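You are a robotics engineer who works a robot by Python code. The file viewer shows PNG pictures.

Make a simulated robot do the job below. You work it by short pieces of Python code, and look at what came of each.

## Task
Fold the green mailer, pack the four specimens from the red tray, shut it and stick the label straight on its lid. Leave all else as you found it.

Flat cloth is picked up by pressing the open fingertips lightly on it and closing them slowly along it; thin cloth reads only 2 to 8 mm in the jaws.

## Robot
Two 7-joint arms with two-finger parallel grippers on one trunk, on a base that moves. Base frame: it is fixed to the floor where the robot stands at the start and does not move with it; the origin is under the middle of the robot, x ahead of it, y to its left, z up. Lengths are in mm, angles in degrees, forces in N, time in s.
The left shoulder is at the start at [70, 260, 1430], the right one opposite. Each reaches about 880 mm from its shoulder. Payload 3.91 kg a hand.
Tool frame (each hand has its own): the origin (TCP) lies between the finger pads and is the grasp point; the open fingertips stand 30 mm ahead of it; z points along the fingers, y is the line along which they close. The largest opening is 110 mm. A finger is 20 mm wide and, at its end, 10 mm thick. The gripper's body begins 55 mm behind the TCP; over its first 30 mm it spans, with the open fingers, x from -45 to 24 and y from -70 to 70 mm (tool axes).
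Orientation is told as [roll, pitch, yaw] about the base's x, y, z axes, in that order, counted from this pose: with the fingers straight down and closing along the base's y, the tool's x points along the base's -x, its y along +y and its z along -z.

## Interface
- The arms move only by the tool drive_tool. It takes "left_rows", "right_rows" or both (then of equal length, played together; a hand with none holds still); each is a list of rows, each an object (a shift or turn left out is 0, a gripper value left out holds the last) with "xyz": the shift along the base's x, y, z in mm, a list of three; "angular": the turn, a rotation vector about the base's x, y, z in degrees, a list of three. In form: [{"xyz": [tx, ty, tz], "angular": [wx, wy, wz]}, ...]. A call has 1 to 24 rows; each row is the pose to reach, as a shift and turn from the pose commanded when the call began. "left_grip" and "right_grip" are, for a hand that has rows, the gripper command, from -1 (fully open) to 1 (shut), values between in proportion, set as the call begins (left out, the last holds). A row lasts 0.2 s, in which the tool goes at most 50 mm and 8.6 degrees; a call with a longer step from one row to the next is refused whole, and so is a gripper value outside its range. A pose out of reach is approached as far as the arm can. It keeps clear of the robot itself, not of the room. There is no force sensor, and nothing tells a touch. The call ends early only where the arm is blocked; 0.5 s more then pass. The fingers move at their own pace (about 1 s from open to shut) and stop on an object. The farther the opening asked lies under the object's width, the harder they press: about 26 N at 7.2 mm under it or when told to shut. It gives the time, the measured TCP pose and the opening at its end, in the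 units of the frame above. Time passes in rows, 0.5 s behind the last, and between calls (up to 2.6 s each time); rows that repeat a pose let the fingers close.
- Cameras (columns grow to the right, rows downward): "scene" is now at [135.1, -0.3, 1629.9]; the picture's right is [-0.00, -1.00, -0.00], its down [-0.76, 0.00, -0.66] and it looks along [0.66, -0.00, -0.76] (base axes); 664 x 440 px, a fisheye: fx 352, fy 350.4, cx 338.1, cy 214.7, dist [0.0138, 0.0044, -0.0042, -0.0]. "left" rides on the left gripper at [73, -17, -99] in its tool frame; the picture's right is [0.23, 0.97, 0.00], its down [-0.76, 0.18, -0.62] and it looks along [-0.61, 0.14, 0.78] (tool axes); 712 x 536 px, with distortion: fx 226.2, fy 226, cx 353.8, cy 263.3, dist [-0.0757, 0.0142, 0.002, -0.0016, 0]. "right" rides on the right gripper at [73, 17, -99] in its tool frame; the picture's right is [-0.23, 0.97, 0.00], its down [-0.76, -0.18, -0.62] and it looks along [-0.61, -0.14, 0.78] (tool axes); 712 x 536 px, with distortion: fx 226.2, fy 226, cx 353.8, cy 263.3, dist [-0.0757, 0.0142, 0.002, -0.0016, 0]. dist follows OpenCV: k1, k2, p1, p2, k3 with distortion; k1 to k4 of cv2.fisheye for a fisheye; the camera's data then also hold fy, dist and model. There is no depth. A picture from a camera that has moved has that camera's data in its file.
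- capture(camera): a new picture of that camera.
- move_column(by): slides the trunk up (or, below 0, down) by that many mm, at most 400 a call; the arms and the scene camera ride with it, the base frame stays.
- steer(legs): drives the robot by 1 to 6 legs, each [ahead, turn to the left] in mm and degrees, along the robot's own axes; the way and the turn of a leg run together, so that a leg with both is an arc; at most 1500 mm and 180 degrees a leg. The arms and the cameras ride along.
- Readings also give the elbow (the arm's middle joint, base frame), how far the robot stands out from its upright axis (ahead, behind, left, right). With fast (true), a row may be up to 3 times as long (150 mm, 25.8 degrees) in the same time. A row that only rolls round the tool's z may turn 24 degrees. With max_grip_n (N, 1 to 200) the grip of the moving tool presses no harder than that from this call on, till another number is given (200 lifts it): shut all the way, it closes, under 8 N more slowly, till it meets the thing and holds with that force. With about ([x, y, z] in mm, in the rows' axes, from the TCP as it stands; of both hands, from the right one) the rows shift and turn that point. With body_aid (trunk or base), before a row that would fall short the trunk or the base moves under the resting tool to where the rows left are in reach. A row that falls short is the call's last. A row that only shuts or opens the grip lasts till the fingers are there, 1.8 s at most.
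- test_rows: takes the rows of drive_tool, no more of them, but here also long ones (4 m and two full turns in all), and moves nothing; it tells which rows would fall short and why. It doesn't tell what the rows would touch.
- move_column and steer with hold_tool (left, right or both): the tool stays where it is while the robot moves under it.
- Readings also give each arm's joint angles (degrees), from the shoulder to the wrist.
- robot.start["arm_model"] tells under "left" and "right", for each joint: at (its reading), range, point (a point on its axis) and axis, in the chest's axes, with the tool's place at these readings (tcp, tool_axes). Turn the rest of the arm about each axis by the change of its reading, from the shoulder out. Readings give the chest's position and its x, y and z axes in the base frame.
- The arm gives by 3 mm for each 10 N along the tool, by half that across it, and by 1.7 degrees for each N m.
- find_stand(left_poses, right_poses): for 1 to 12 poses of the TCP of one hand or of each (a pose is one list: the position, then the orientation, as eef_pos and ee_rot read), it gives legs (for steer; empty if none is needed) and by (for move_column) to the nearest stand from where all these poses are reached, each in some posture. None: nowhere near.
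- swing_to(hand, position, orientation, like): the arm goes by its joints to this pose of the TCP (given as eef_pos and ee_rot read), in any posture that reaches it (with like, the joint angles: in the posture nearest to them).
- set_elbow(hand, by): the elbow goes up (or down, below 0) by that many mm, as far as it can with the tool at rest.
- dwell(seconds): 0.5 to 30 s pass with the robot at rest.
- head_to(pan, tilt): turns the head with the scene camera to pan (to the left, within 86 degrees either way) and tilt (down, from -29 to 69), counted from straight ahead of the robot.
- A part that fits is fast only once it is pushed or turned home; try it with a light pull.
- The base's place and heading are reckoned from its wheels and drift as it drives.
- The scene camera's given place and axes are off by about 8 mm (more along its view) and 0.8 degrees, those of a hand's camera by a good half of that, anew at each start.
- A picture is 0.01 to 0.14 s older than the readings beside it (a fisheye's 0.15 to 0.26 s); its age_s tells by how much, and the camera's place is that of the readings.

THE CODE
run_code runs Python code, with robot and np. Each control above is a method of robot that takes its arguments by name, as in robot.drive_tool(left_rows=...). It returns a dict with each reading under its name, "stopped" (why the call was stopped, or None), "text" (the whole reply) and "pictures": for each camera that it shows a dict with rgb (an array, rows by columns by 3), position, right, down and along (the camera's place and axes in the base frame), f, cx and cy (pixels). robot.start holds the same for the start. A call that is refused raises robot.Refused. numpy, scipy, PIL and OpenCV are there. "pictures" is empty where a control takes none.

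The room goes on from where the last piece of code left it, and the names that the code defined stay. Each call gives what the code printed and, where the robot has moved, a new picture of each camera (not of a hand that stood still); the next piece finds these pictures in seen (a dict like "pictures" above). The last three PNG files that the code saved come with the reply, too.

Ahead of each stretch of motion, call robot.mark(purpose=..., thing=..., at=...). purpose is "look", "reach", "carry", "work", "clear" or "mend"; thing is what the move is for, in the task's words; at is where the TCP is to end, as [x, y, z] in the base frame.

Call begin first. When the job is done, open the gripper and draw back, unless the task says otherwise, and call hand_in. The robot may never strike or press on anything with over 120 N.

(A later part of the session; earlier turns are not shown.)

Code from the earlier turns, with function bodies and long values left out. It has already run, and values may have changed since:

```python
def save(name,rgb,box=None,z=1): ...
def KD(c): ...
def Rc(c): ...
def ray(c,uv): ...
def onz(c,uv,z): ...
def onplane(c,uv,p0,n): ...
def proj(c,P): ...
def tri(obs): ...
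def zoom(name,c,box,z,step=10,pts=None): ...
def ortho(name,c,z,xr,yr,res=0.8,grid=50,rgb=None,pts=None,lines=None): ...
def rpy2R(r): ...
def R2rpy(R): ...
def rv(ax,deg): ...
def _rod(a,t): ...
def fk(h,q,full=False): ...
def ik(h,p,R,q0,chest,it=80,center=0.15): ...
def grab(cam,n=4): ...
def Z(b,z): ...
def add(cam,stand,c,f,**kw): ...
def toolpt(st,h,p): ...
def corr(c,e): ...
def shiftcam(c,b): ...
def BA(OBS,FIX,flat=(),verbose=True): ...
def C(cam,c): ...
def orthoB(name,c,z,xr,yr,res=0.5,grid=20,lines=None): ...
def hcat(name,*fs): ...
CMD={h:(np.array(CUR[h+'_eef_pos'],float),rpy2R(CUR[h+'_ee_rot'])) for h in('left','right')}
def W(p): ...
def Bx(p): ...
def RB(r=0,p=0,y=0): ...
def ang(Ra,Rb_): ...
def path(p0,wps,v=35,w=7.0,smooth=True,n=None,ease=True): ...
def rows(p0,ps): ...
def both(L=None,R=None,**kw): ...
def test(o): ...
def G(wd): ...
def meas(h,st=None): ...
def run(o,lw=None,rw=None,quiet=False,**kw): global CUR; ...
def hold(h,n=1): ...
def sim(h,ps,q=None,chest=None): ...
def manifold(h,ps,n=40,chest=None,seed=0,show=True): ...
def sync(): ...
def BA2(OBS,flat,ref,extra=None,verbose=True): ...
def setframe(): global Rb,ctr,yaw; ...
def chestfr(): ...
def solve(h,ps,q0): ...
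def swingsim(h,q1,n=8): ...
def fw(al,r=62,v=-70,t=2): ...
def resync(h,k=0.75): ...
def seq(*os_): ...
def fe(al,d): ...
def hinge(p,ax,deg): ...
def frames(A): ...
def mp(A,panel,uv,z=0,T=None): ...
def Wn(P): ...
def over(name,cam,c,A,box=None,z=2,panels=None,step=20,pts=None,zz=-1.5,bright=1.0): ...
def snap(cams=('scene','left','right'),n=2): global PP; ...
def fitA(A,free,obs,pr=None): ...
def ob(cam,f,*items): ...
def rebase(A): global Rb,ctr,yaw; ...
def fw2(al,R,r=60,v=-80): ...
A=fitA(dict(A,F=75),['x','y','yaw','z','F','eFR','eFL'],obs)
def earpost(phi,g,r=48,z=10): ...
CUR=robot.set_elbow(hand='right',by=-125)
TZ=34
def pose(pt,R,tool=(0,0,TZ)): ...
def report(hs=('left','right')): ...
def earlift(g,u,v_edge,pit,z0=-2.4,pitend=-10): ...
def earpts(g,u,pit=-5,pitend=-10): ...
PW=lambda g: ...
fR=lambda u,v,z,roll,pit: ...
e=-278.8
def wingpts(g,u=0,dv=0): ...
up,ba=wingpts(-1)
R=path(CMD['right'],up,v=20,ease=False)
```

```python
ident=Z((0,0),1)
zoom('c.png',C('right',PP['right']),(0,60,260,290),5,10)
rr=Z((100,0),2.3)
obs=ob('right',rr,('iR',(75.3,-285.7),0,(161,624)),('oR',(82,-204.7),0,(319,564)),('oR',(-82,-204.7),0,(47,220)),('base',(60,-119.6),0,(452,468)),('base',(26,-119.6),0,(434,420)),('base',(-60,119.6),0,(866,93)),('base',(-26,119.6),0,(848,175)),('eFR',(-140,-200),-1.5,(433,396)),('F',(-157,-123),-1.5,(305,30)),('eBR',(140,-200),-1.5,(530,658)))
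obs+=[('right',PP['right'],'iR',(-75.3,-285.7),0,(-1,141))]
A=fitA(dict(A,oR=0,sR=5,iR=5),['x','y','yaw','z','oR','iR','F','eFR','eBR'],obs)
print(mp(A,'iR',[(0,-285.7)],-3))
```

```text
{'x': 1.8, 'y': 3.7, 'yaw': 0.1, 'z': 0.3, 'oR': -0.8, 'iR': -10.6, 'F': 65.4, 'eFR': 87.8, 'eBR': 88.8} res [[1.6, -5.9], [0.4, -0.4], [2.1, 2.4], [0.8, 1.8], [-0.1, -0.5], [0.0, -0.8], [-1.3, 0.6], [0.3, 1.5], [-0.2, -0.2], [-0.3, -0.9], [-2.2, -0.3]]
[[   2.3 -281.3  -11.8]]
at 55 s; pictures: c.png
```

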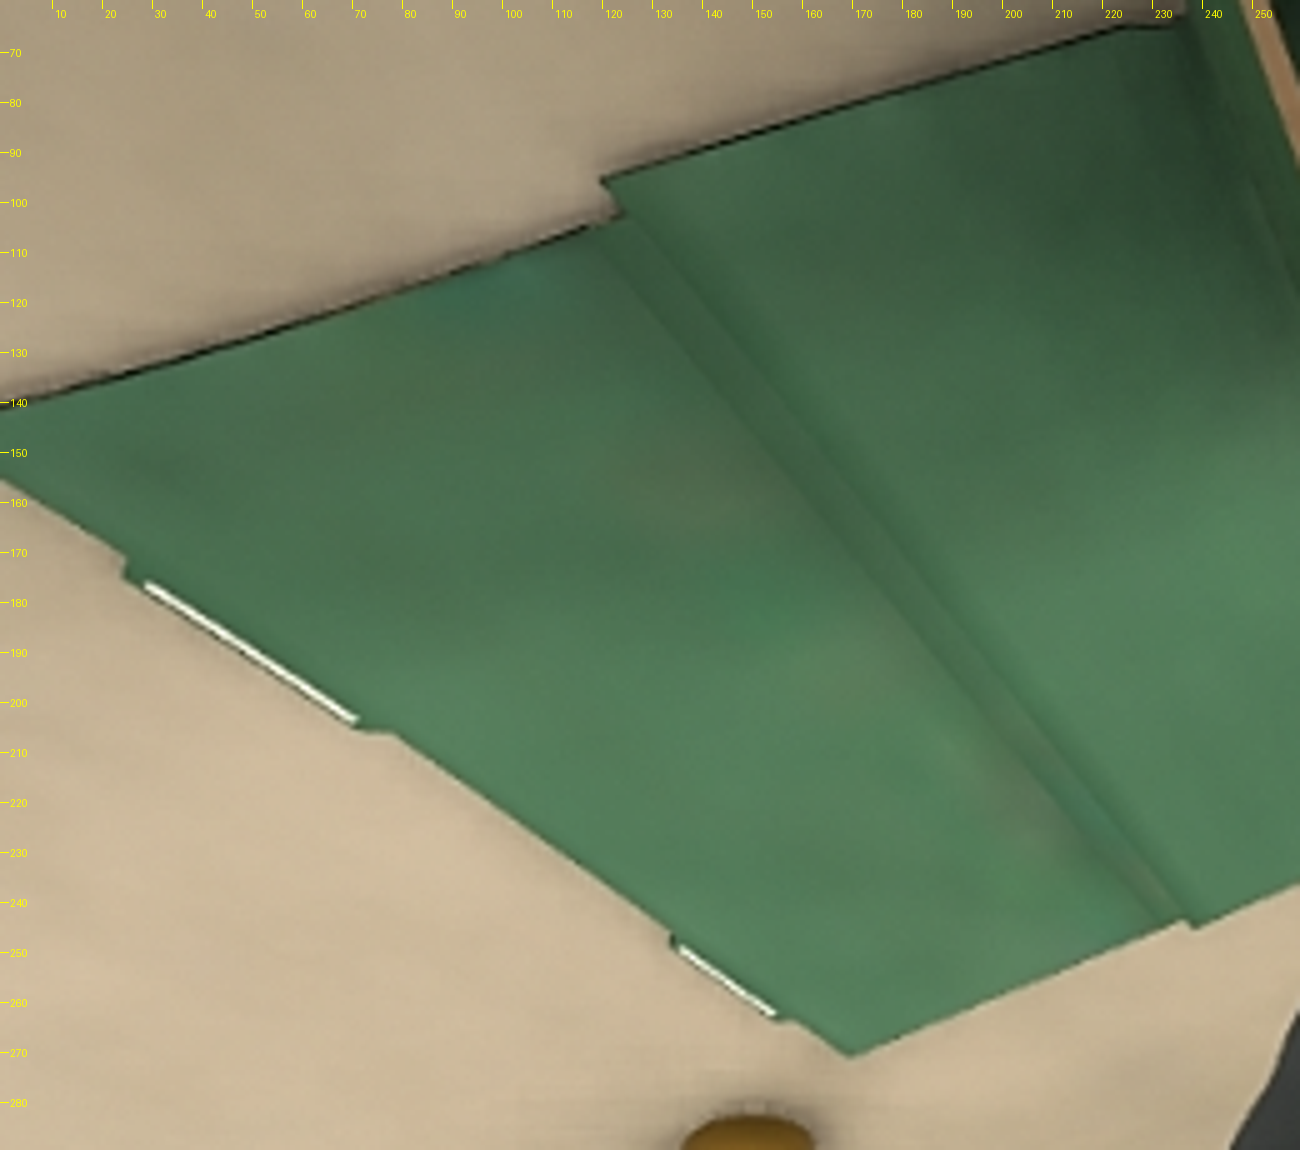

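```python
cz=Z((0,60),5)
obs=obs[:-1]+ob('right',cz,('iR',(75.3,-285.7),0,(850,1057)))
A=fitA(dict(A,oR=0,sR=0,iR=5),['x','y','yaw','z','iR','F','eFR','eBR'],obs)
print(mp(A,'iR',[(0,-285.7)],-3))
over('b.png','right',PP['right'],A,(0,40,400,300),z=3.5,bright=1.2,zz=0)
```

```text
{'x': 1.1, 'y': 3.5, 'yaw': -0.1, 'z': 0.7, 'iR': 0.8, 'F': 66.3, 'eFR': 87.9, 'eBR': 89.4} res [[0.0, 0.0], [-0.4, -0.2], [-0.0, 0.5], [0.3, 1.4], [-0.7, -1.0], [0.3, -1.0], [-1.1, 0.6], [0.3, 1.4], [0.4, -0.5], [-0.4, -1.1], [0.0, -0.1]]
[[   0.6 -282.2   -1.2]]
at 55 s; pictures: b.png
```

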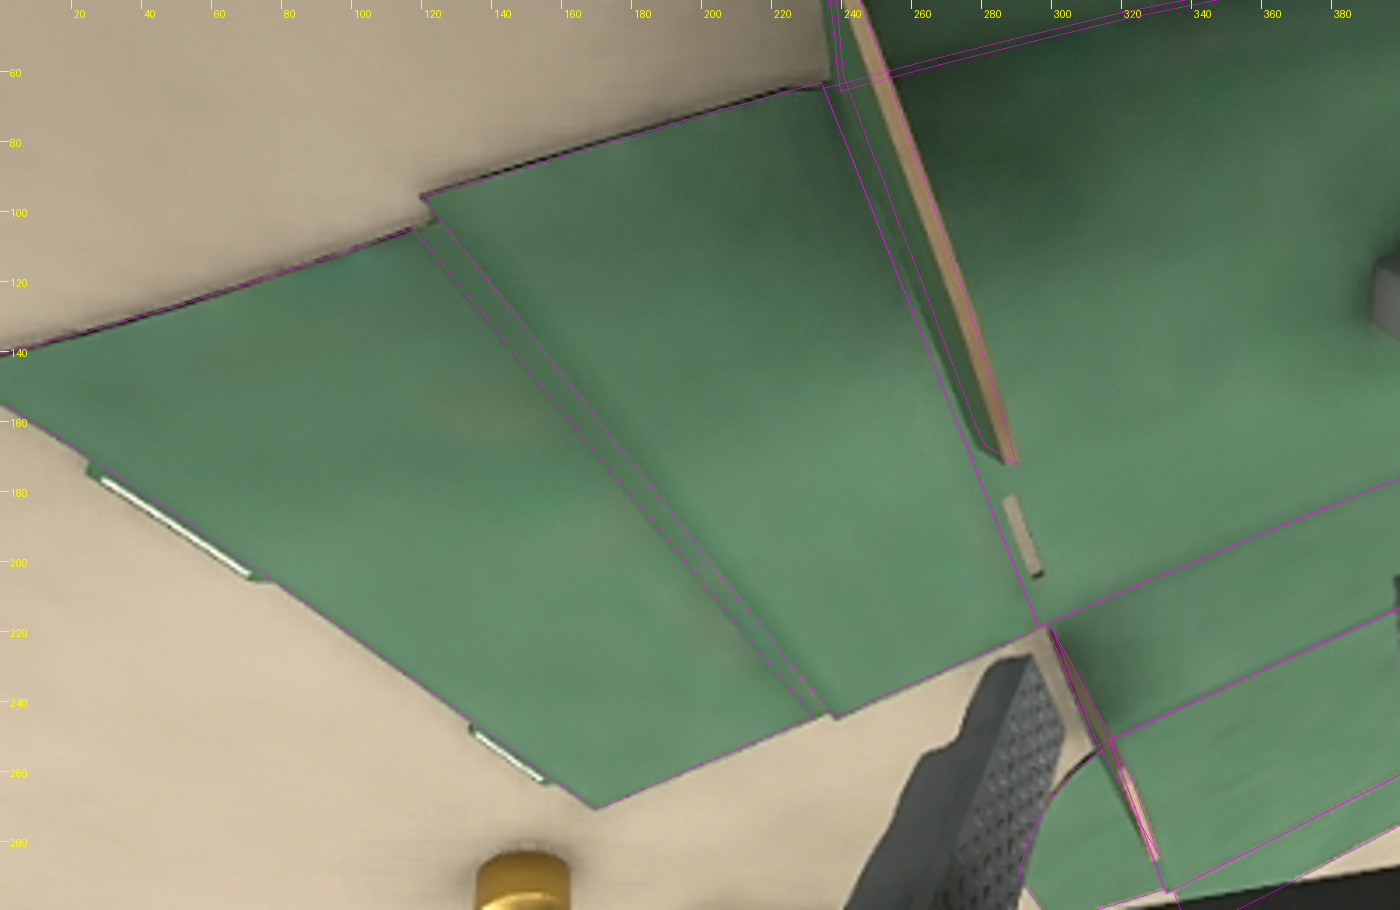

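```python
rebase(A);A['z']=0
R=path(CMD['right'],[fR(0,-200,85,14,-12),fR(0,-275,35,6,-4),fR(0,-294,8,4,-1)+(16,)],v=32)
test({'right':R})
robot.mark(purpose='mend',thing='right side wall of the green mailer',at=R[-1][0].tolist())
run({'right':R})
snap(('right',));over('b.png','right',PP['right'],A,(100,0,712,330),z=2.3,bright=1.2,zz=0)
def wingpts(g,e,u=0):
    f=lambda v,z,roll,pit:pose((u,g*v,z),RB(-g*roll,pit),PW(g))
    d=e-280
    lift=[f(e-.2,1.5,4,-1)+(3.5,),f(e-1.5,12,4,-1)+(6,),f(e-5,25,4,-1)+(8,),f(e-13,38,4.5,-2)+(9,),f(e-25,46,5,-3)+(11,),f(240+d,52,5,-4)+(14,),f(224,66,5,-6),f(206,80,5,-9),f(175,102,5,-14),f(146,111,5,-18),f(122,112,5,-20)+(14,)]
    back=[f(160,108,5,-19),f(200,98,5,-17),f(240,90,5,-15)]
    return lift,back
li,ba=wingpts(-1,280)
R2=path(fR(0,-280,-2,4,-1),li,v=19,ease=False);test({'right':R2});sim('right',R2);print(len(R2))
```

```text
frame [ 922.3 -145.8  858.7] 4.45
8 rows: every row is in reach
right tip(box) [  -0.3 -257.1    9.9] rpy [ 3.8 -1.3  0.1] err [-0.4  2.1 -0.5] 0.4 w 69.7 q [31, -6, -2, 60, 53, -90, -62]
17 rows: every row is in reach
right end q [ 17.  -4. -31. 100.  41. -97. -24.] min margin 12 max err 0.0
17
at 58 s; pictures: scene, right, b.png
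```

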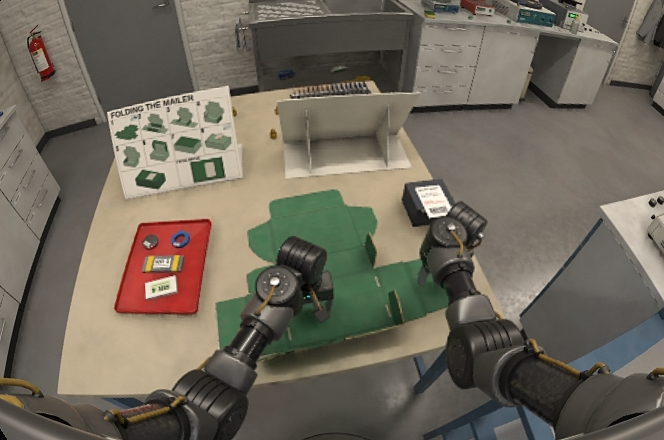

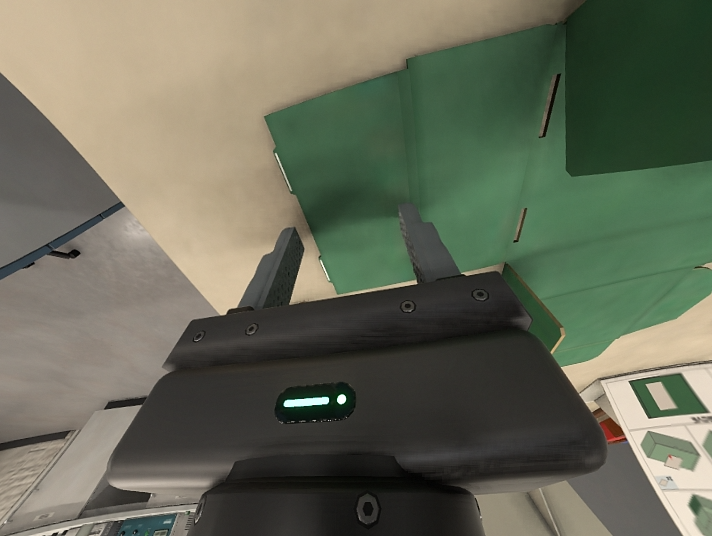

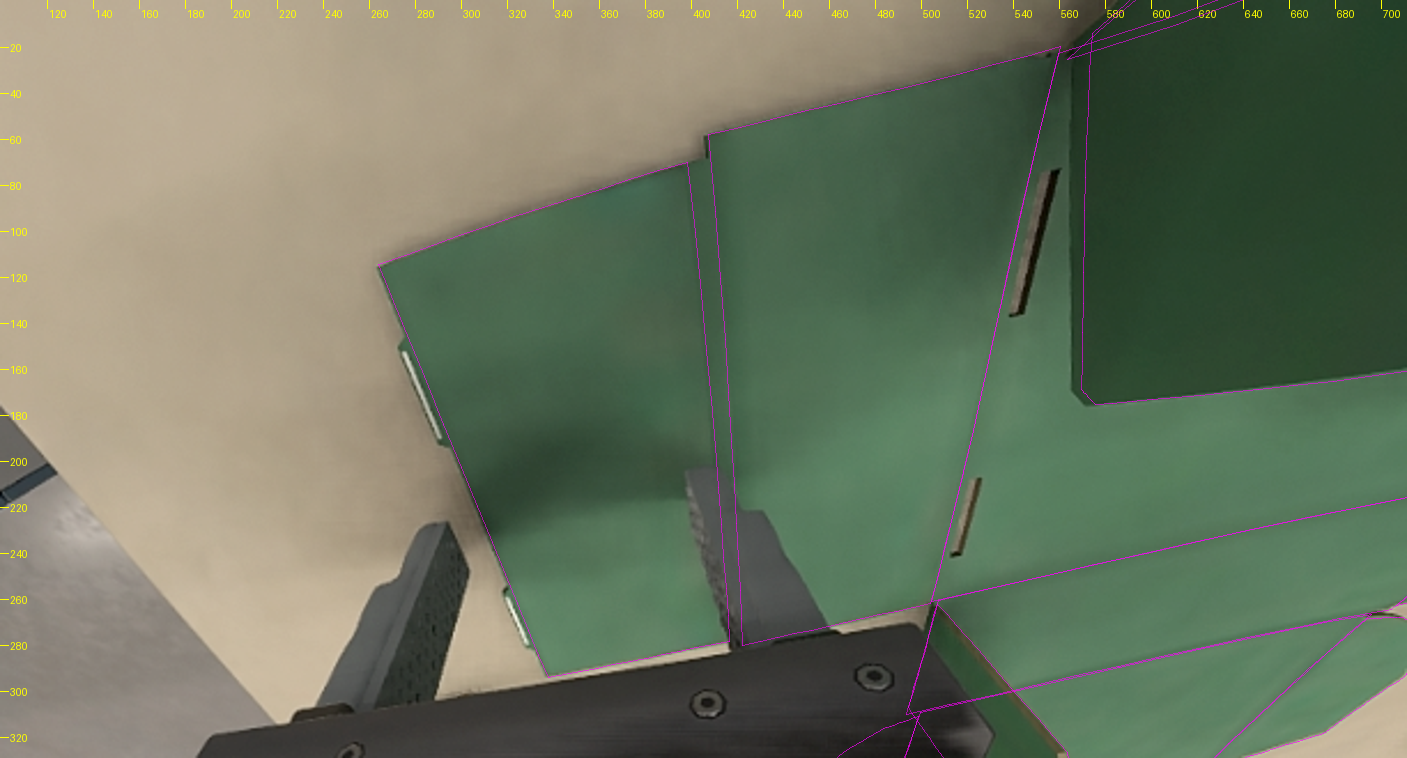

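```python
e=281.5
li,ba=wingpts(-1,e)
R=path(CMD['right'],[fR(0,-292,-2.4,4,-1)],v=6,ease=False)
R+=path(R[-1],[fR(0,-e,-2.4,4,-1)],v=4,ease=False);R+=[R[-1]]
R+=path(R[-1],li[:6],v=19,ease=False)
test({'right':R})
robot.mark(purpose='work',thing='right side wall of the green mailer',at=R[-1][0].tolist())
run({'right':R})
A.update(oR=10,sR=25,iR=25)
snap(('right',));over('b.png','right',PP['right'],A,(100,0,712,330),z=2.3,bright=1.2,zz=0)
```

```text
15 rows: every row is in reach
right tip(box) [  -0.1 -216.7   61.9] rpy [ 1.8 -4.2  0. ] err [-0.1 -8.2  7. ] 3.2 w 73.2 q [29, -1, -23, 72, 65, -103, -58]
at 61 s; pictures: scene, right, b.png
```

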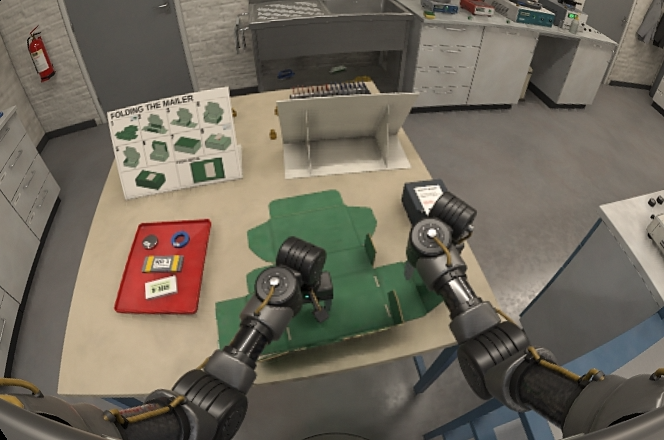

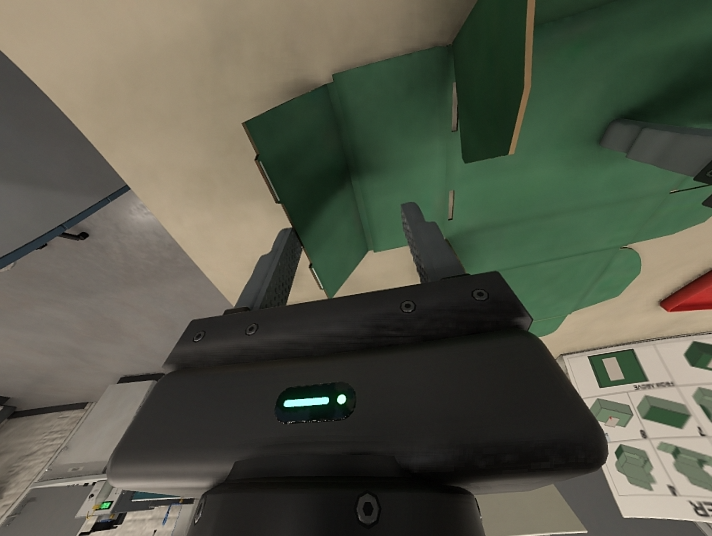

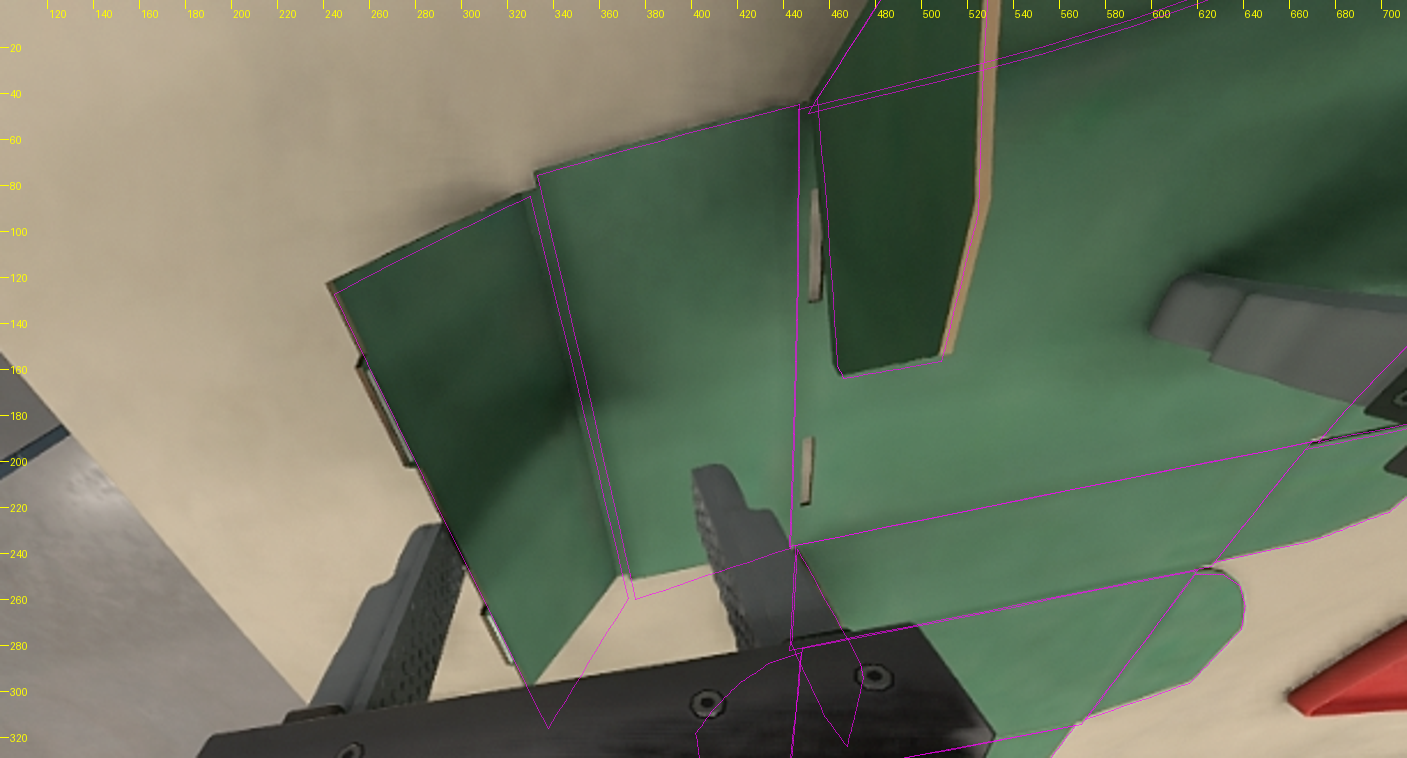

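```python
def wingup(g,u=0):
    f=lambda v,z,roll,pit:pose((u,g*v,z),RB(-g*roll,pit),PW(g))
    return [f(243,62,5,-4)+(9,),f(235,68,5,-5)+(10,),f(221,69,5,-6)+(13,),f(207,69,5,-8)+(14,),f(194,85,5,-11),f(174,101,5,-15),f(146,110,5,-18),f(122,111,5,-20)+(14,)]
R=path(CMD['right'],wingup(-1),v=17,ease=False);test({'right':R})
robot.mark(purpose='work',thing='right side wall of the green mailer',at=R[-1][0].tolist())
run({'right':R})
A.update(oR=70,sR=29,iR=29)
snap(('right','scene'));over('b.png','right',PP['right'],A,(100,0,712,330),z=2.3,bright=1.2,zz=0);over('a.png','scene',PP['scene'],A,(200,170,480,400),z=5,bright=1.2)
```

```text
11 rows: right hand would fall short: row 7, 8, 9 (row 7: the arm would meet the robot's body; short by 11.0 mm and 2.0 degrees; another posture of the arm reaches the last pose; with body_aid the robot looks for a place from which the rows are in reach)
right tip(box) [   0.  -152.1   90.7] rpy [  5.  -12.3  -0.2] err [  5.4 -64.9 -21.9] 7.7 w 70.0 q [25, 0, -31, 87, 68, -105, -51]
at 63 s; pictures: scene, right, b.png, a.png
```

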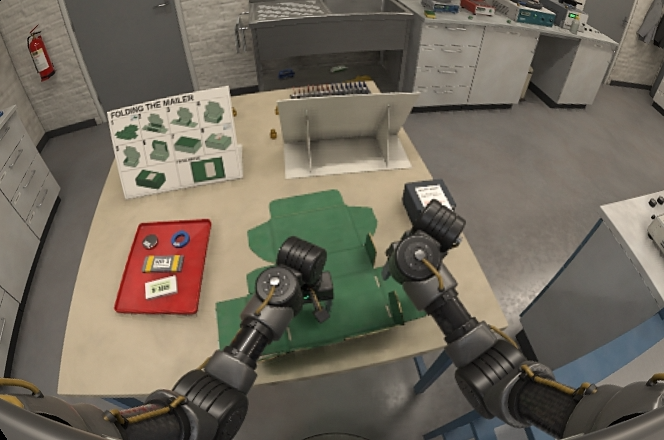

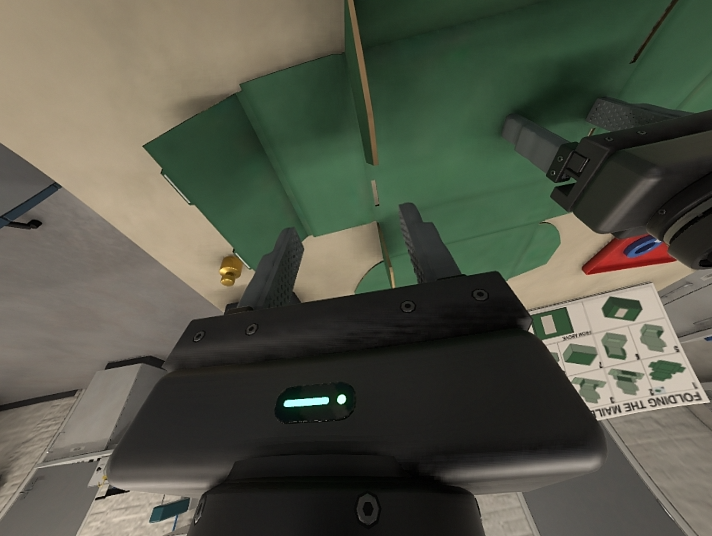

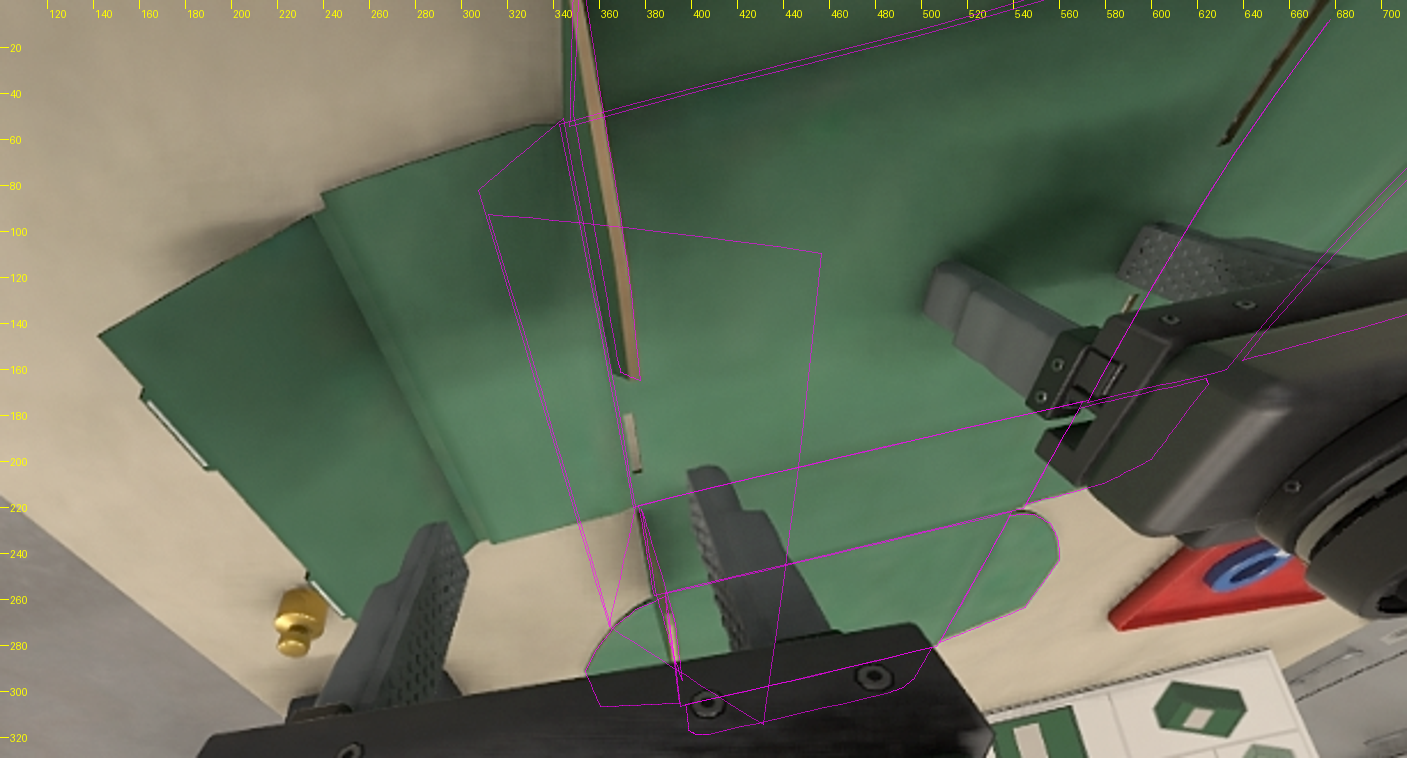

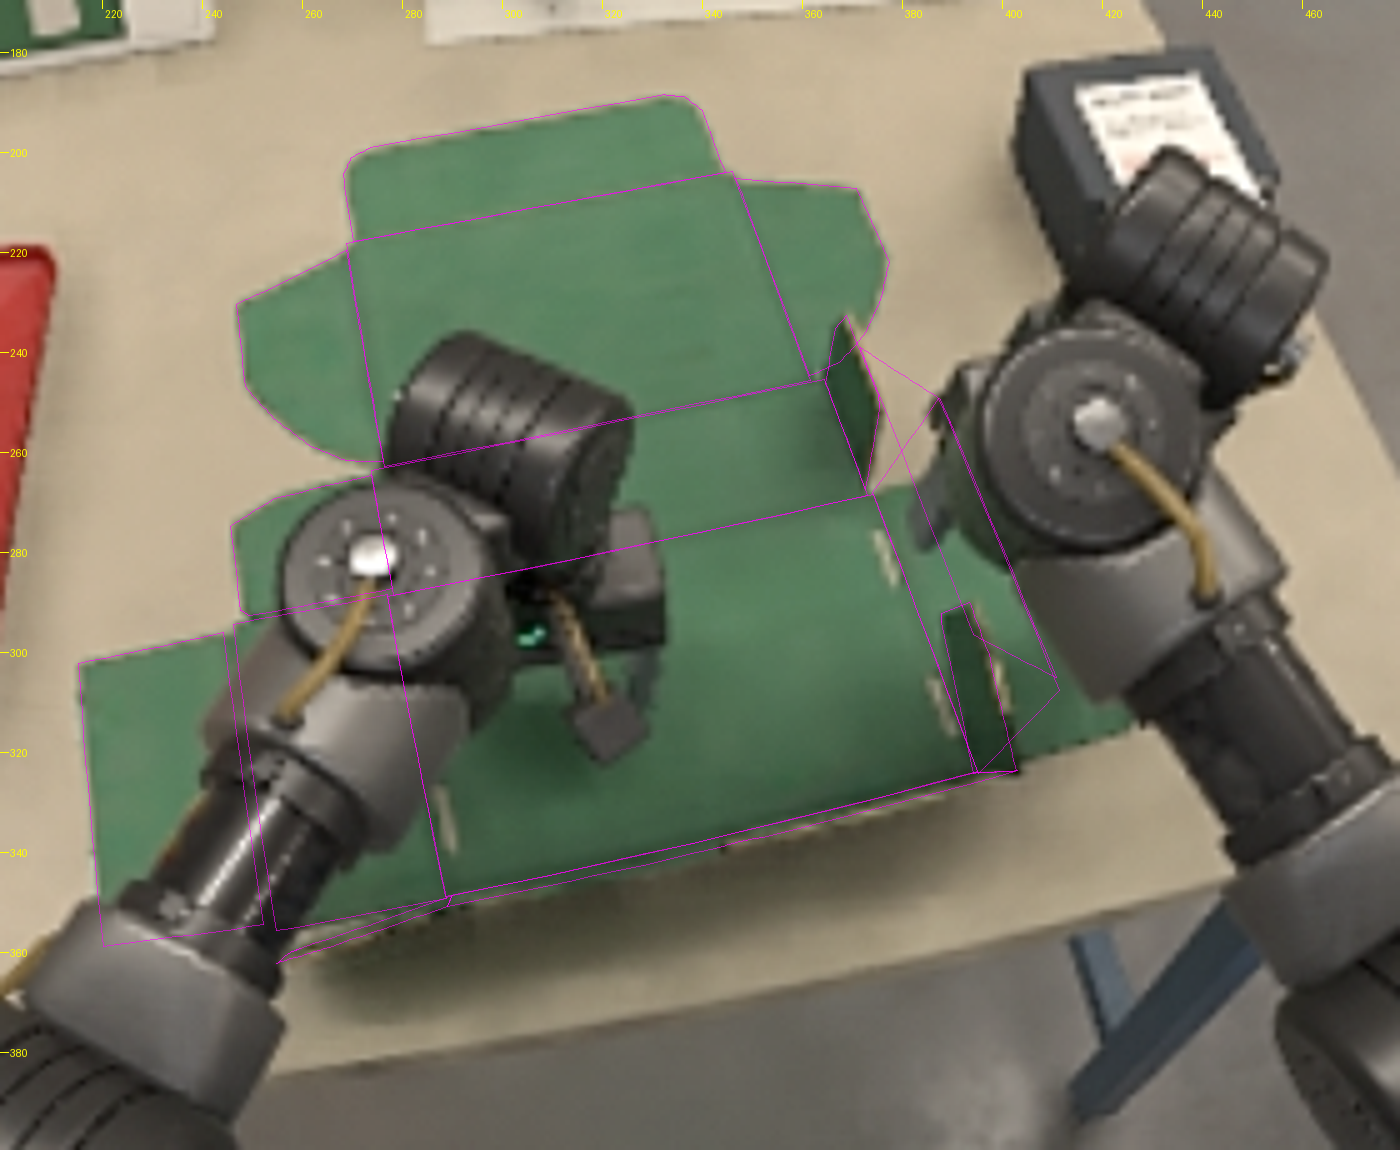

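```python
def test(o,must=False):
    N=len(list(o.values())[0]);idx=list(range(N)) if N<=24 else sorted(set(np.linspace(0,N-1,24).round().astype(int)))
    t=robot.test_rows(**{h+'_rows':rows(CMD[h],[ps[i] for i in idx]) for h,ps in o.items()});print(N,'rows:',t['text'])
    ok='every row is in reach' in t['text']
    if must and not ok: raise RuntimeError('not in reach')
    return ok
def go(o,purpose,thing,hand=None,**kw):
    test(o,True);h=hand or list(o.keys())[0]
    robot.mark(purpose=purpose,thing=thing,at=[round(float(x),1) for x in o[h][-1][0]])
    run(o,**kw)
    if 'short' in CUR['text']: print('!!',CUR['text'][:400])
CMD['right']=meas('right')
obs=ob('right',rr,('iR',(-75.3,-285.7),0,(98,336)),('oR',(82,-204.7),0,(493,544)),('oR',(-82,-204.7),0,(321,193)),('base',(60,-119.6),0,(637,471)),('base',(26,-119.6),0,(628,414)),('base',(-26,119.6),0,(1224,145)),('eFR',(-140,-200),-1.5,(635,380)))
A=fitA(dict(A,oR=0,sR=12,iR=12),['x','y','yaw','z','iR','eFR'],obs);rebase(A);A['z']=0
print(mp(A,'iR',[(0,-285.7)],-3))
o=both(L=[pose((0,75,45),RB(0,-6))+(22,),pose((-25,120,92),RB(0,-18)),pose((-100,165,92),RB(0,-22)),pose((-132,172,60),RB(0,-18)),pose((-120,170,12),RB(0,-10))],
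       R=[pose((3,-110,92),RB(0,-16))+(14,),pose((4,-70,70),RB(0,-12))+(14,),pose((4,-62,25),RB(0,-2))+(14,),pose((4,-62,-5),RB(0,0))+(9,)],v=28)
test(o);sim('left',o['left']);sim('right',o['right'])
Rv=RB(0,-4)
L2=path(o['left'][-1],[pose(earpost(a,1,z=7),Rv) for a in(5,30,60,90,120,145)]+[pose(earpost(171,1,z=7),Rv)+(10,)],v=17)
test(seq(o,{'left':L2}));
```

```text
{'x': -0.7, 'y': -0.8, 'yaw': 0.1, 'z': 0.1, 'iR': 30.2, 'eFR': 88.7} res [[0.2, -0.4], [-0.7, -0.1], [-0.3, 0.4], [0.6, 0.7], [0.2, -0.3], [-0.1, -0.2], [0.0, 0.1]]
frame [ 921.7 -146.6  858.7] 4.55
[[   0.  -267.    49.5]]
14 rows: right hand would fall short: row 9 (row 9: the arm would meet the robot's body; short by 7.0 mm and 1.0 degrees; another posture of the arm reaches the last pose; with body_aid the robot looks for a place from which the rows are in reach)
left end q [ -2.  14. -41. 112.   8. -96.  49.] min margin 11 max err 0.0
right end q [ 25. -13. -25.  62.  30. -90. -16.] min margin 10 max err 0.0
27 rows: right hand would fall short: row 8 (row 8: the arm would meet the robot's body; short by 7.0 mm and 1.0 degrees; another posture of the arm reaches the last pose; with body_aid the robot looks for a place from which the rows are in reach)
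at 63 s; pictures: scene
```

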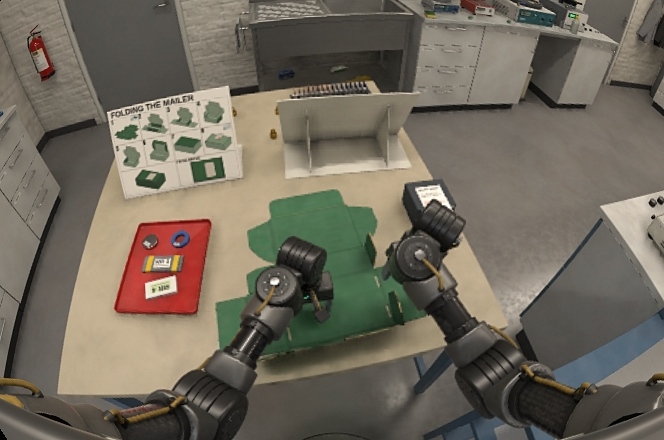

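```python
Lw=[pose((0,75,45),RB(0,-6))+(22,),pose((-25,120,92),RB(0,-18)),pose((-100,165,92),RB(0,-22)),pose((-132,172,60),RB(0,-18)),pose((-120,170,12),RB(0,-10))]
for rl,pt,vv in[(-3,0,-62),(-5,0,-62),(-3,-6,-62),(-3,-6,-68),(-6,-3,-68)]:
    o=both(L=Lw,R=[pose((3,-112,92),RB(rl,-18))+(14,),pose((4,vv-8,68),RB(rl,-14))+(14,),pose((4,vv,25),RB(rl/2,pt-3))+(14,),pose((4,vv,-5),RB(0,pt))+(9,)],v=28)
    print(rl,pt,vv);test(o)
```

```text
-3 0 -62
14 rows: right hand would fall short: row 10 (row 10: the arm would meet the robot's body; short by 14.0 mm and 4.0 degrees; another posture of the arm reaches the last pose; with body_aid the robot looks for a place from which the rows are in reach)
-5 0 -62
15 rows: right hand would fall short: row 11 (row 11: the arm would meet the robot's body; short by 12.0 mm and 3.0 degrees; another posture of the arm reaches the last pose; with body_aid the robot looks for a place from which the rows are in reach)
-3 -6 -62
14 rows: right hand would fall short: row 9 (row 9: the arm would meet the robot's body; short by 4.0 mm and 0.0 degrees; another posture of the arm reaches the last pose; with body_aid the robot looks for a place from which the rows are in reach)
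-3 -6 -68
14 rows: right hand would fall short: row 9 (row 9: the arm would meet the robot's body; short by 4.0 mm and 0.0 degrees; another posture of the arm reaches the last pose; with body_aid the robot looks for a place from which the rows are in reach)
-6 -3 -68
14 rows: right hand would fall short: row 10 (row 10: the arm would meet the robot's body; short by 6.0 mm and 1.0 degrees; another posture of the arm reaches the last pose; with body_aid the robot looks for a place from which the rows are in reach)
at 63 s; pictures: scene
```

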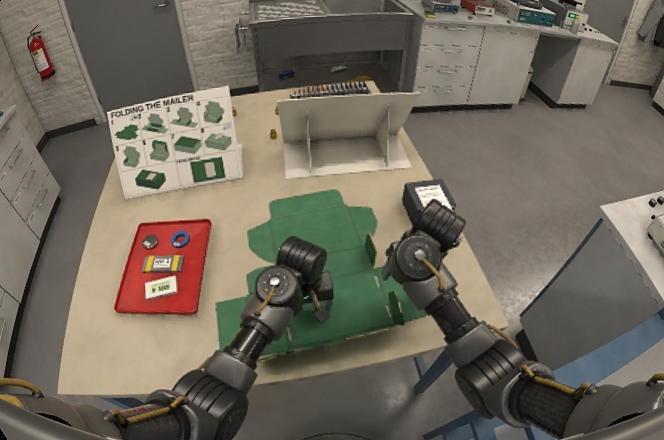

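```python
print(CUR['right_elbow']);manifold('right',CMD['right'],n=20)
robot.mark(purpose='reach',thing='base of the green mailer',at=pose((4,-62,-5),RB())[0].tolist())
CUR=robot.set_elbow(hand='right',by=-30);print(CUR['stopped'],CUR['right_elbow']);report()
o=both(L=Lw,R=[pose((3,-112,92),RB(0,-16))+(14,),pose((4,-70,68),RB(0,-12))+(14,),pose((4,-62,25),RB(0,-3))+(14,),pose((4,-62,-5),RB(0,0))+(9,)],v=28);test(o)
```

```text
[627.0, -344.3, 1099.1]
     [18, -6, -12, 93, 18, -100, -19] mg 15 elbow [ 215. -212. -348.]
     [18, -11, 2, 93, -19, -100, 4] mg 12 elbow [ 212. -189. -345.]
     [21, -3, -21, 91, 45, -102, -36] mg 13 elbow [ 231. -227. -342.]
     [56, 24, -70, 85, -77, -34, 123] mg 7 elbow [ 374. -385. -191.]
None [627.0, -344.3, 1099.1]
left tip(box) [ 1.2 62.   0.5] rpy [ 0.1 -0.3 -2.6] err [ 0.2 -0.9  7.5] 0.3 w 80.0 q [18, -8, -23, 76, -3, -95, 39]
right tip(box) [   0.5 -151.4   90.7] rpy [  5.  -12.3  -0.3] err [-0.  -0.1  0. ] 0.0 w 70.0 q [25, 0, -31, 87, 68, -105, -51]
14 rows: right hand would fall short: row 9 (row 9: the arm would meet the robot's body; short by 8.0 mm and 1.0 degrees; another posture of the arm reaches the last pose; with body_aid the robot looks for a place from which the rows are in reach)
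at 64 s; pictures: scene
```

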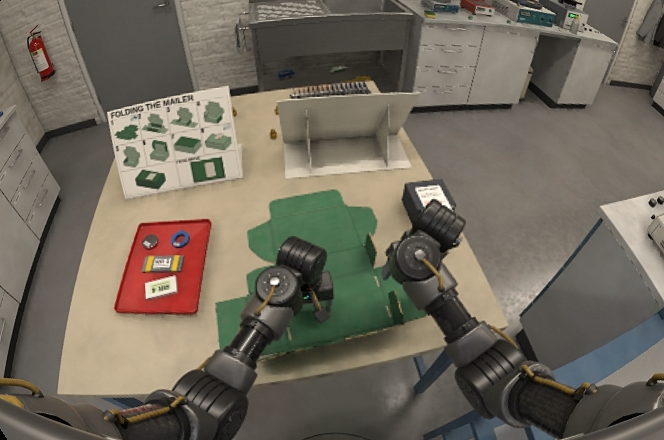

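```python
hov=pose((4,-100,92),RB(0,-20))
for k in manifold('right',hov,n=20):pass
q1,*rest=solve('right',hov,[18,-6,-12,93,-15,-92,10]);print(q1,rest);swingsim('right',q1,7)
```

```text
[15, -3, -24, 98, 6, -92, 5] mg 20 elbow [ 193. -230. -358.]
     [14, -4, -18, 97, -17, -93, 20] mg 19 elbow [ 193. -223. -357.]
     [20, -2, -38, 94, 56, -93, -31] mg 21 elbow [ 220. -230. -347.]
     [53, 17, -69, 89, -79, -50, 130] mg 5 elbow [ 370. -345. -216.]
[ 14.4  -3.9 -19.   97.4 -12.2 -92.5  17.1] [np.float64(5.24263064838144e-13), np.float64(3.114013107466275e-14), np.float64(19.145953460823513), array([ 192.2, -224.5, -357.5])]
  tip [  -2. -152.   96.] dir [0.21, 0.1, -0.97] elbow [ 625. -346. 1099.] wrist [ 887. -320. 1169.]
  tip [   0. -149.   95.] dir [0.2, 0.07, -0.98] elbow [ 616. -342. 1094.] wrist [ 890. -310. 1169.]
  tip [   3. -144.   95.] dir [0.21, 0.04, -0.98] elbow [ 607. -337. 1089.] wrist [ 890. -299. 1168.]
  tip [   5. -137.   95.] dir [0.23, 0.02, -0.97] elbow [ 597. -332. 1085.] wrist [ 887. -287. 1167.]
  tip [   7. -127.   95.] dir [0.27, 0.01, -0.96] elbow [ 588. -328. 1080.] wrist [ 880. -275. 1166.]
  tip [   6. -114.   96.] dir [0.3, 0.01, -0.95] elbow [ 578. -323. 1076.] wrist [ 870. -263. 1164.]
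  tip [   3. -100.   96.] dir [0.34, 0.03, -0.94] elbow [ 568. -318. 1073.] wrist [ 857. -252. 1161.]
at 64 s; pictures: none, as the robot has not moved
```

```python
def swing(h,ps,like,purpose,thing):
    global CUR
    robot.mark(purpose=purpose,thing=thing,at=[round(float(x),1) for x in ps[0]])
    CUR=robot.swing_to(hand=h,position=[float(x) for x in ps[0]],orientation=[float(x) for x in R2rpy(ps[1])],like=[float(x) for x in like])
    print('swing',CUR['stopped']);CMD[h]=ps[:2];report([h]);resync(h,0.6)
swing('right',hov,q1,'reach','base of the green mailer')
o=both(L=Lw,R=[pose((4,-75,75),RB(0,-15))+(9,),pose((4,-62,30),RB(0,-5))+(9,),pose((4,-62,-5),RB(0,0))+(8,)],v=30)
go(o,'reach','front left ear of the green mailer',lw=0)
```

```text
swing None
right tip(box) [   3.  -100.4   91.9] rpy [  0.1 -19.9  -0.1] err [-1.  -0.4 -0. ] 0.1 w 70.0 q [14, -4, -20, 98, -8, -93, 14]
14 rows: every row is in reach
left tip(box) [-120.7  169.    12.8] rpy [  0.1 -10.1   0. ] err [-0.8 -1.1  0.8] 0.2 w 0.1 q [-3, 13, -38, 113, 1, -96, 53]
right tip(box) [  4.7 -61.9   0.2] rpy [-0.1 -0.1 -0.2] err [0.6 0.2 5.2] 0.2 w 70.1 q [24, -10, -21, 66, -6, -92, 15]
at 70 s; pictures: scene, right, left
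```

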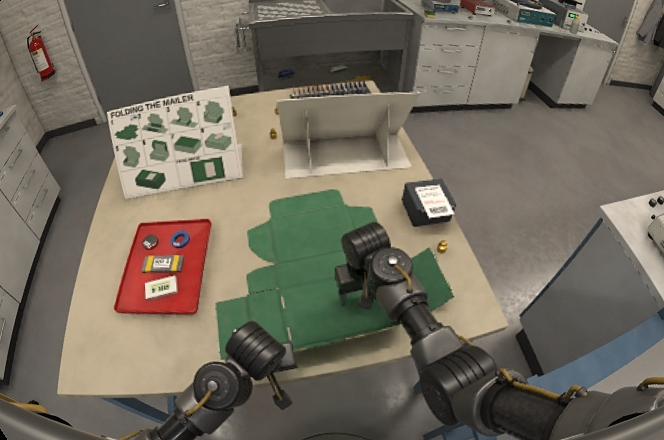

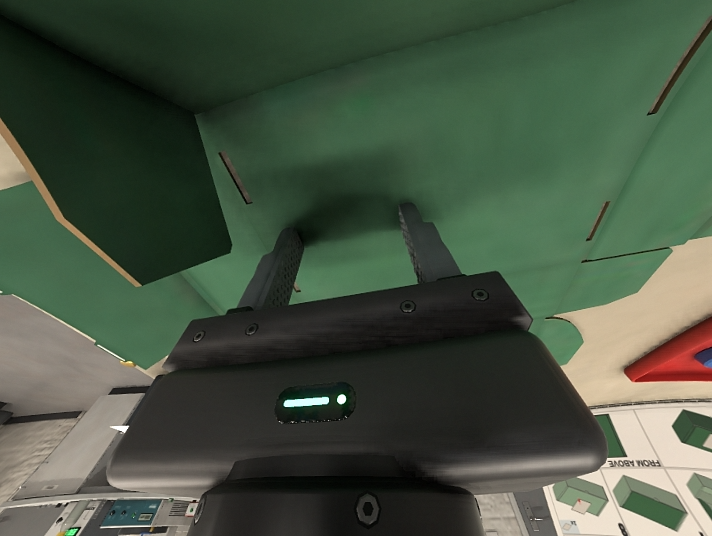

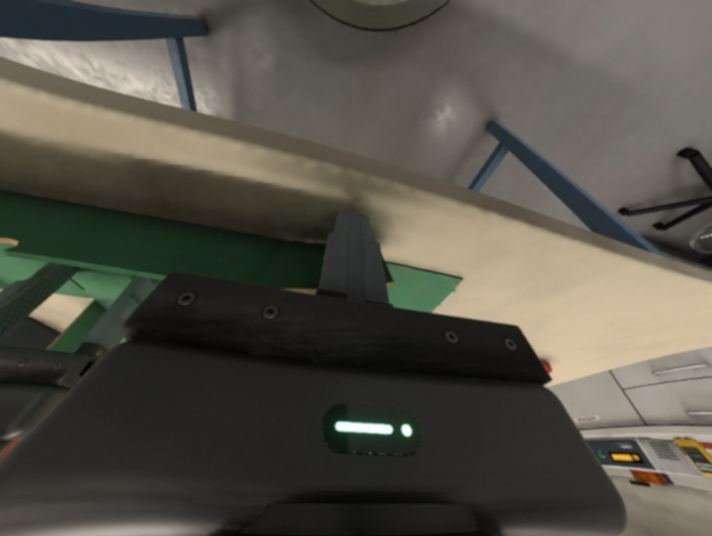

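```python
Rv=RB(0,-4)
L2=path(CMD['left'],[pose(earpost(a,1,z=6),Rv) for a in(5,30,60,90,120,145)]+[pose(earpost(171,1,z=6),Rv)+(10,)],v=17)
go({'left':L2},'work','front left ear of the green mailer');report(['right'])
A.update(eFL=165,F=66)
snap(('left','right'));over('a.png','left',PP['left'],A,(0,0,712,340),z=2,bright=1.2);over('b.png','right',PP['right'],A,(100,0,712,330),z=2.3,bright=1.2)
```

```text
13 rows: every row is in reach
left tip(box) [-60.   78.3   6.4] rpy [ 0.1 -4.3 -0.1] err [0.3 0.6 0.4] 0.3 w 0.1 q [9, -2, -34, 92, 3, -98, 45]
right tip(box) [  4.8 -61.8   0.2] rpy [ 0.1 -0.2 -0.3] err [0.7 0.2 5.2] 0.3 w 70.1 q [24, -10, -21, 66, -6, -92, 15]
at 73 s; pictures: scene, left, a.png, b.png
```

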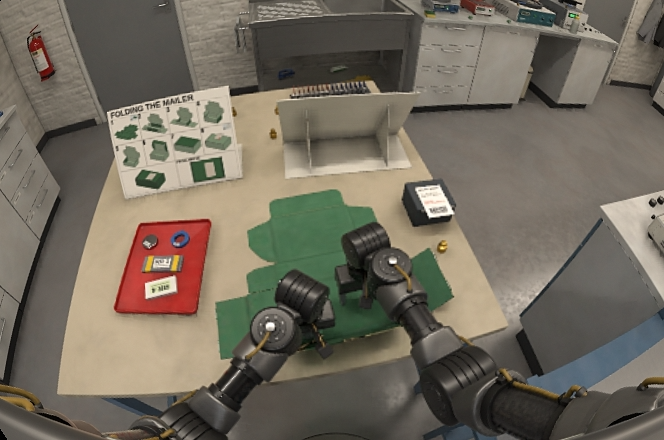

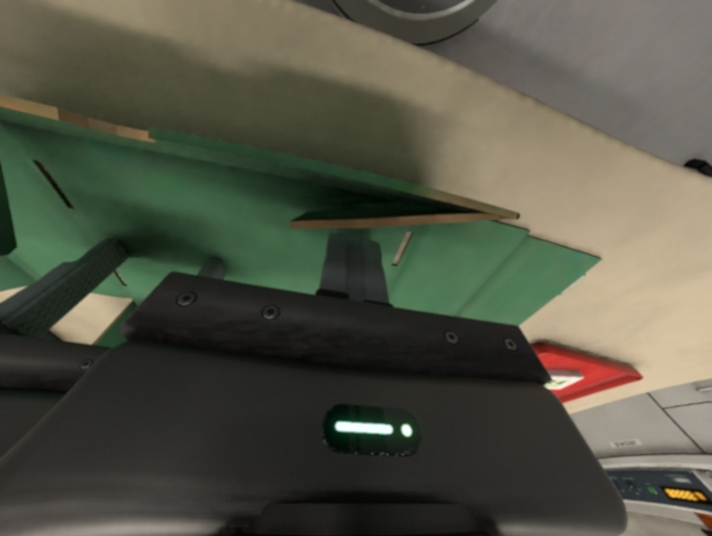

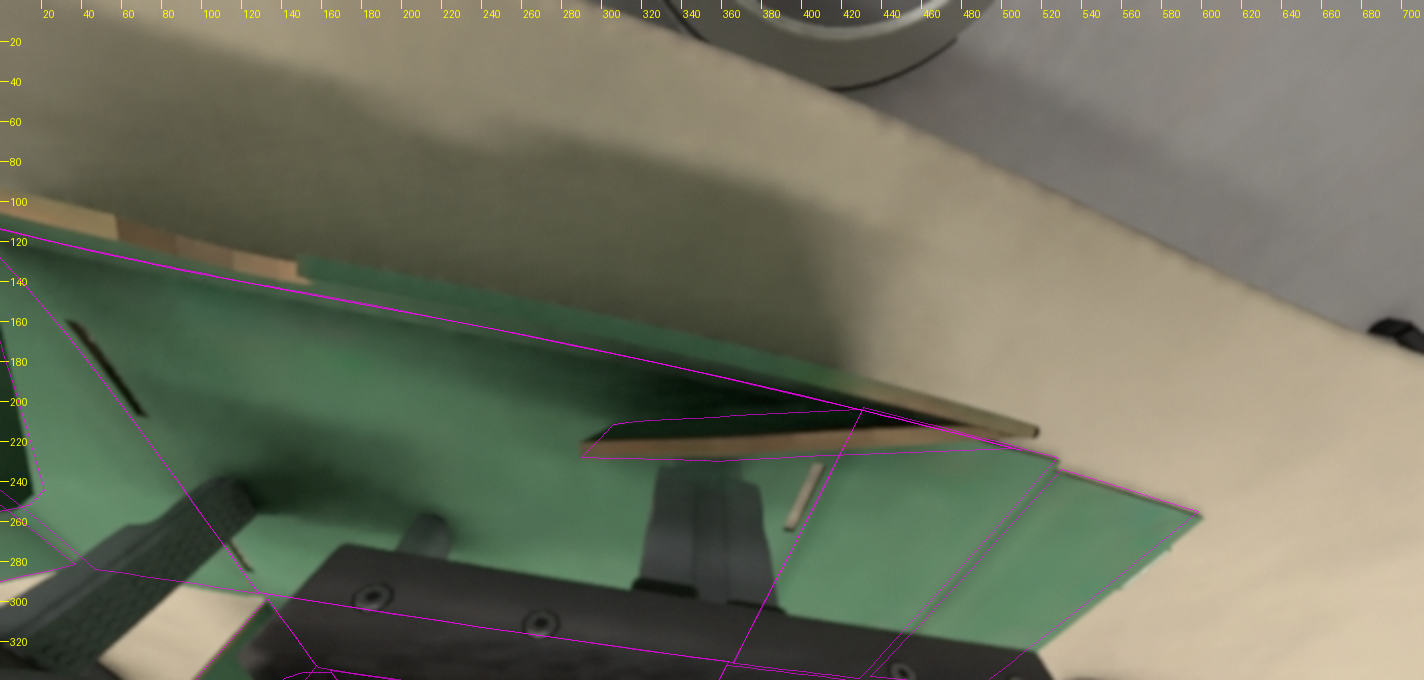

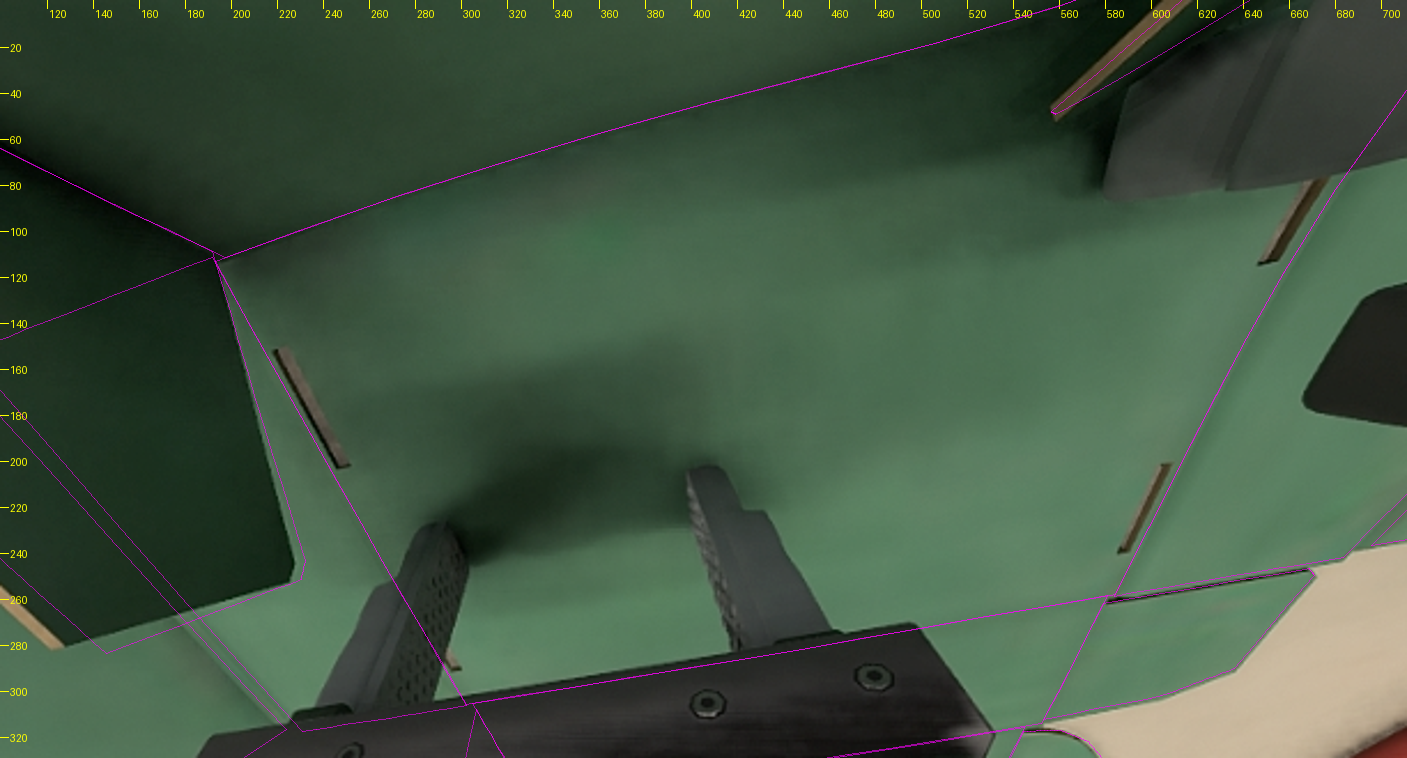

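```python
PADL=(0,22.5,TZ);Re=RB(-4.5,-1)
L=path(CMD['left'],[pose(earpost(a,1,50,z=7),Rv) for a in(140,110)]+[pose((-38,168,12),Rv),pose((0,200,18),RB(0,-4)),pose((60,212,16),RB(-3,-3),PADL),pose((108,209,7),Re,PADL)+(16,)],v=24)
go({'left':L},'reach','back left ear of the green mailer',lw=45)
A.update(eFL=87)
p,R_=meas('left')
snap(('left','right'));over('a.png','left',PP['left'],A,(260,150,460,310),z=6,bright=1.2,step=10,zz=0,pts=[Bx(p+R_@[a,b,TZ-3]) for a in(10,-10) for b in(-22.5,22.5)]);over('b.png','right',PP['right'],A,(100,0,712,330),z=2.3,bright=1.2)
```

```text
14 rows: every row is in reach
left tip(box) [106.9 186.3  11.6] rpy [-4.8 -1.   0. ] err [-1.  -0.1  2.8] 0.3 w 45.2 q [23, -4, 2, 72, -1, -93, 16]
at 77 s; pictures: scene, left, a.png, b.png
```

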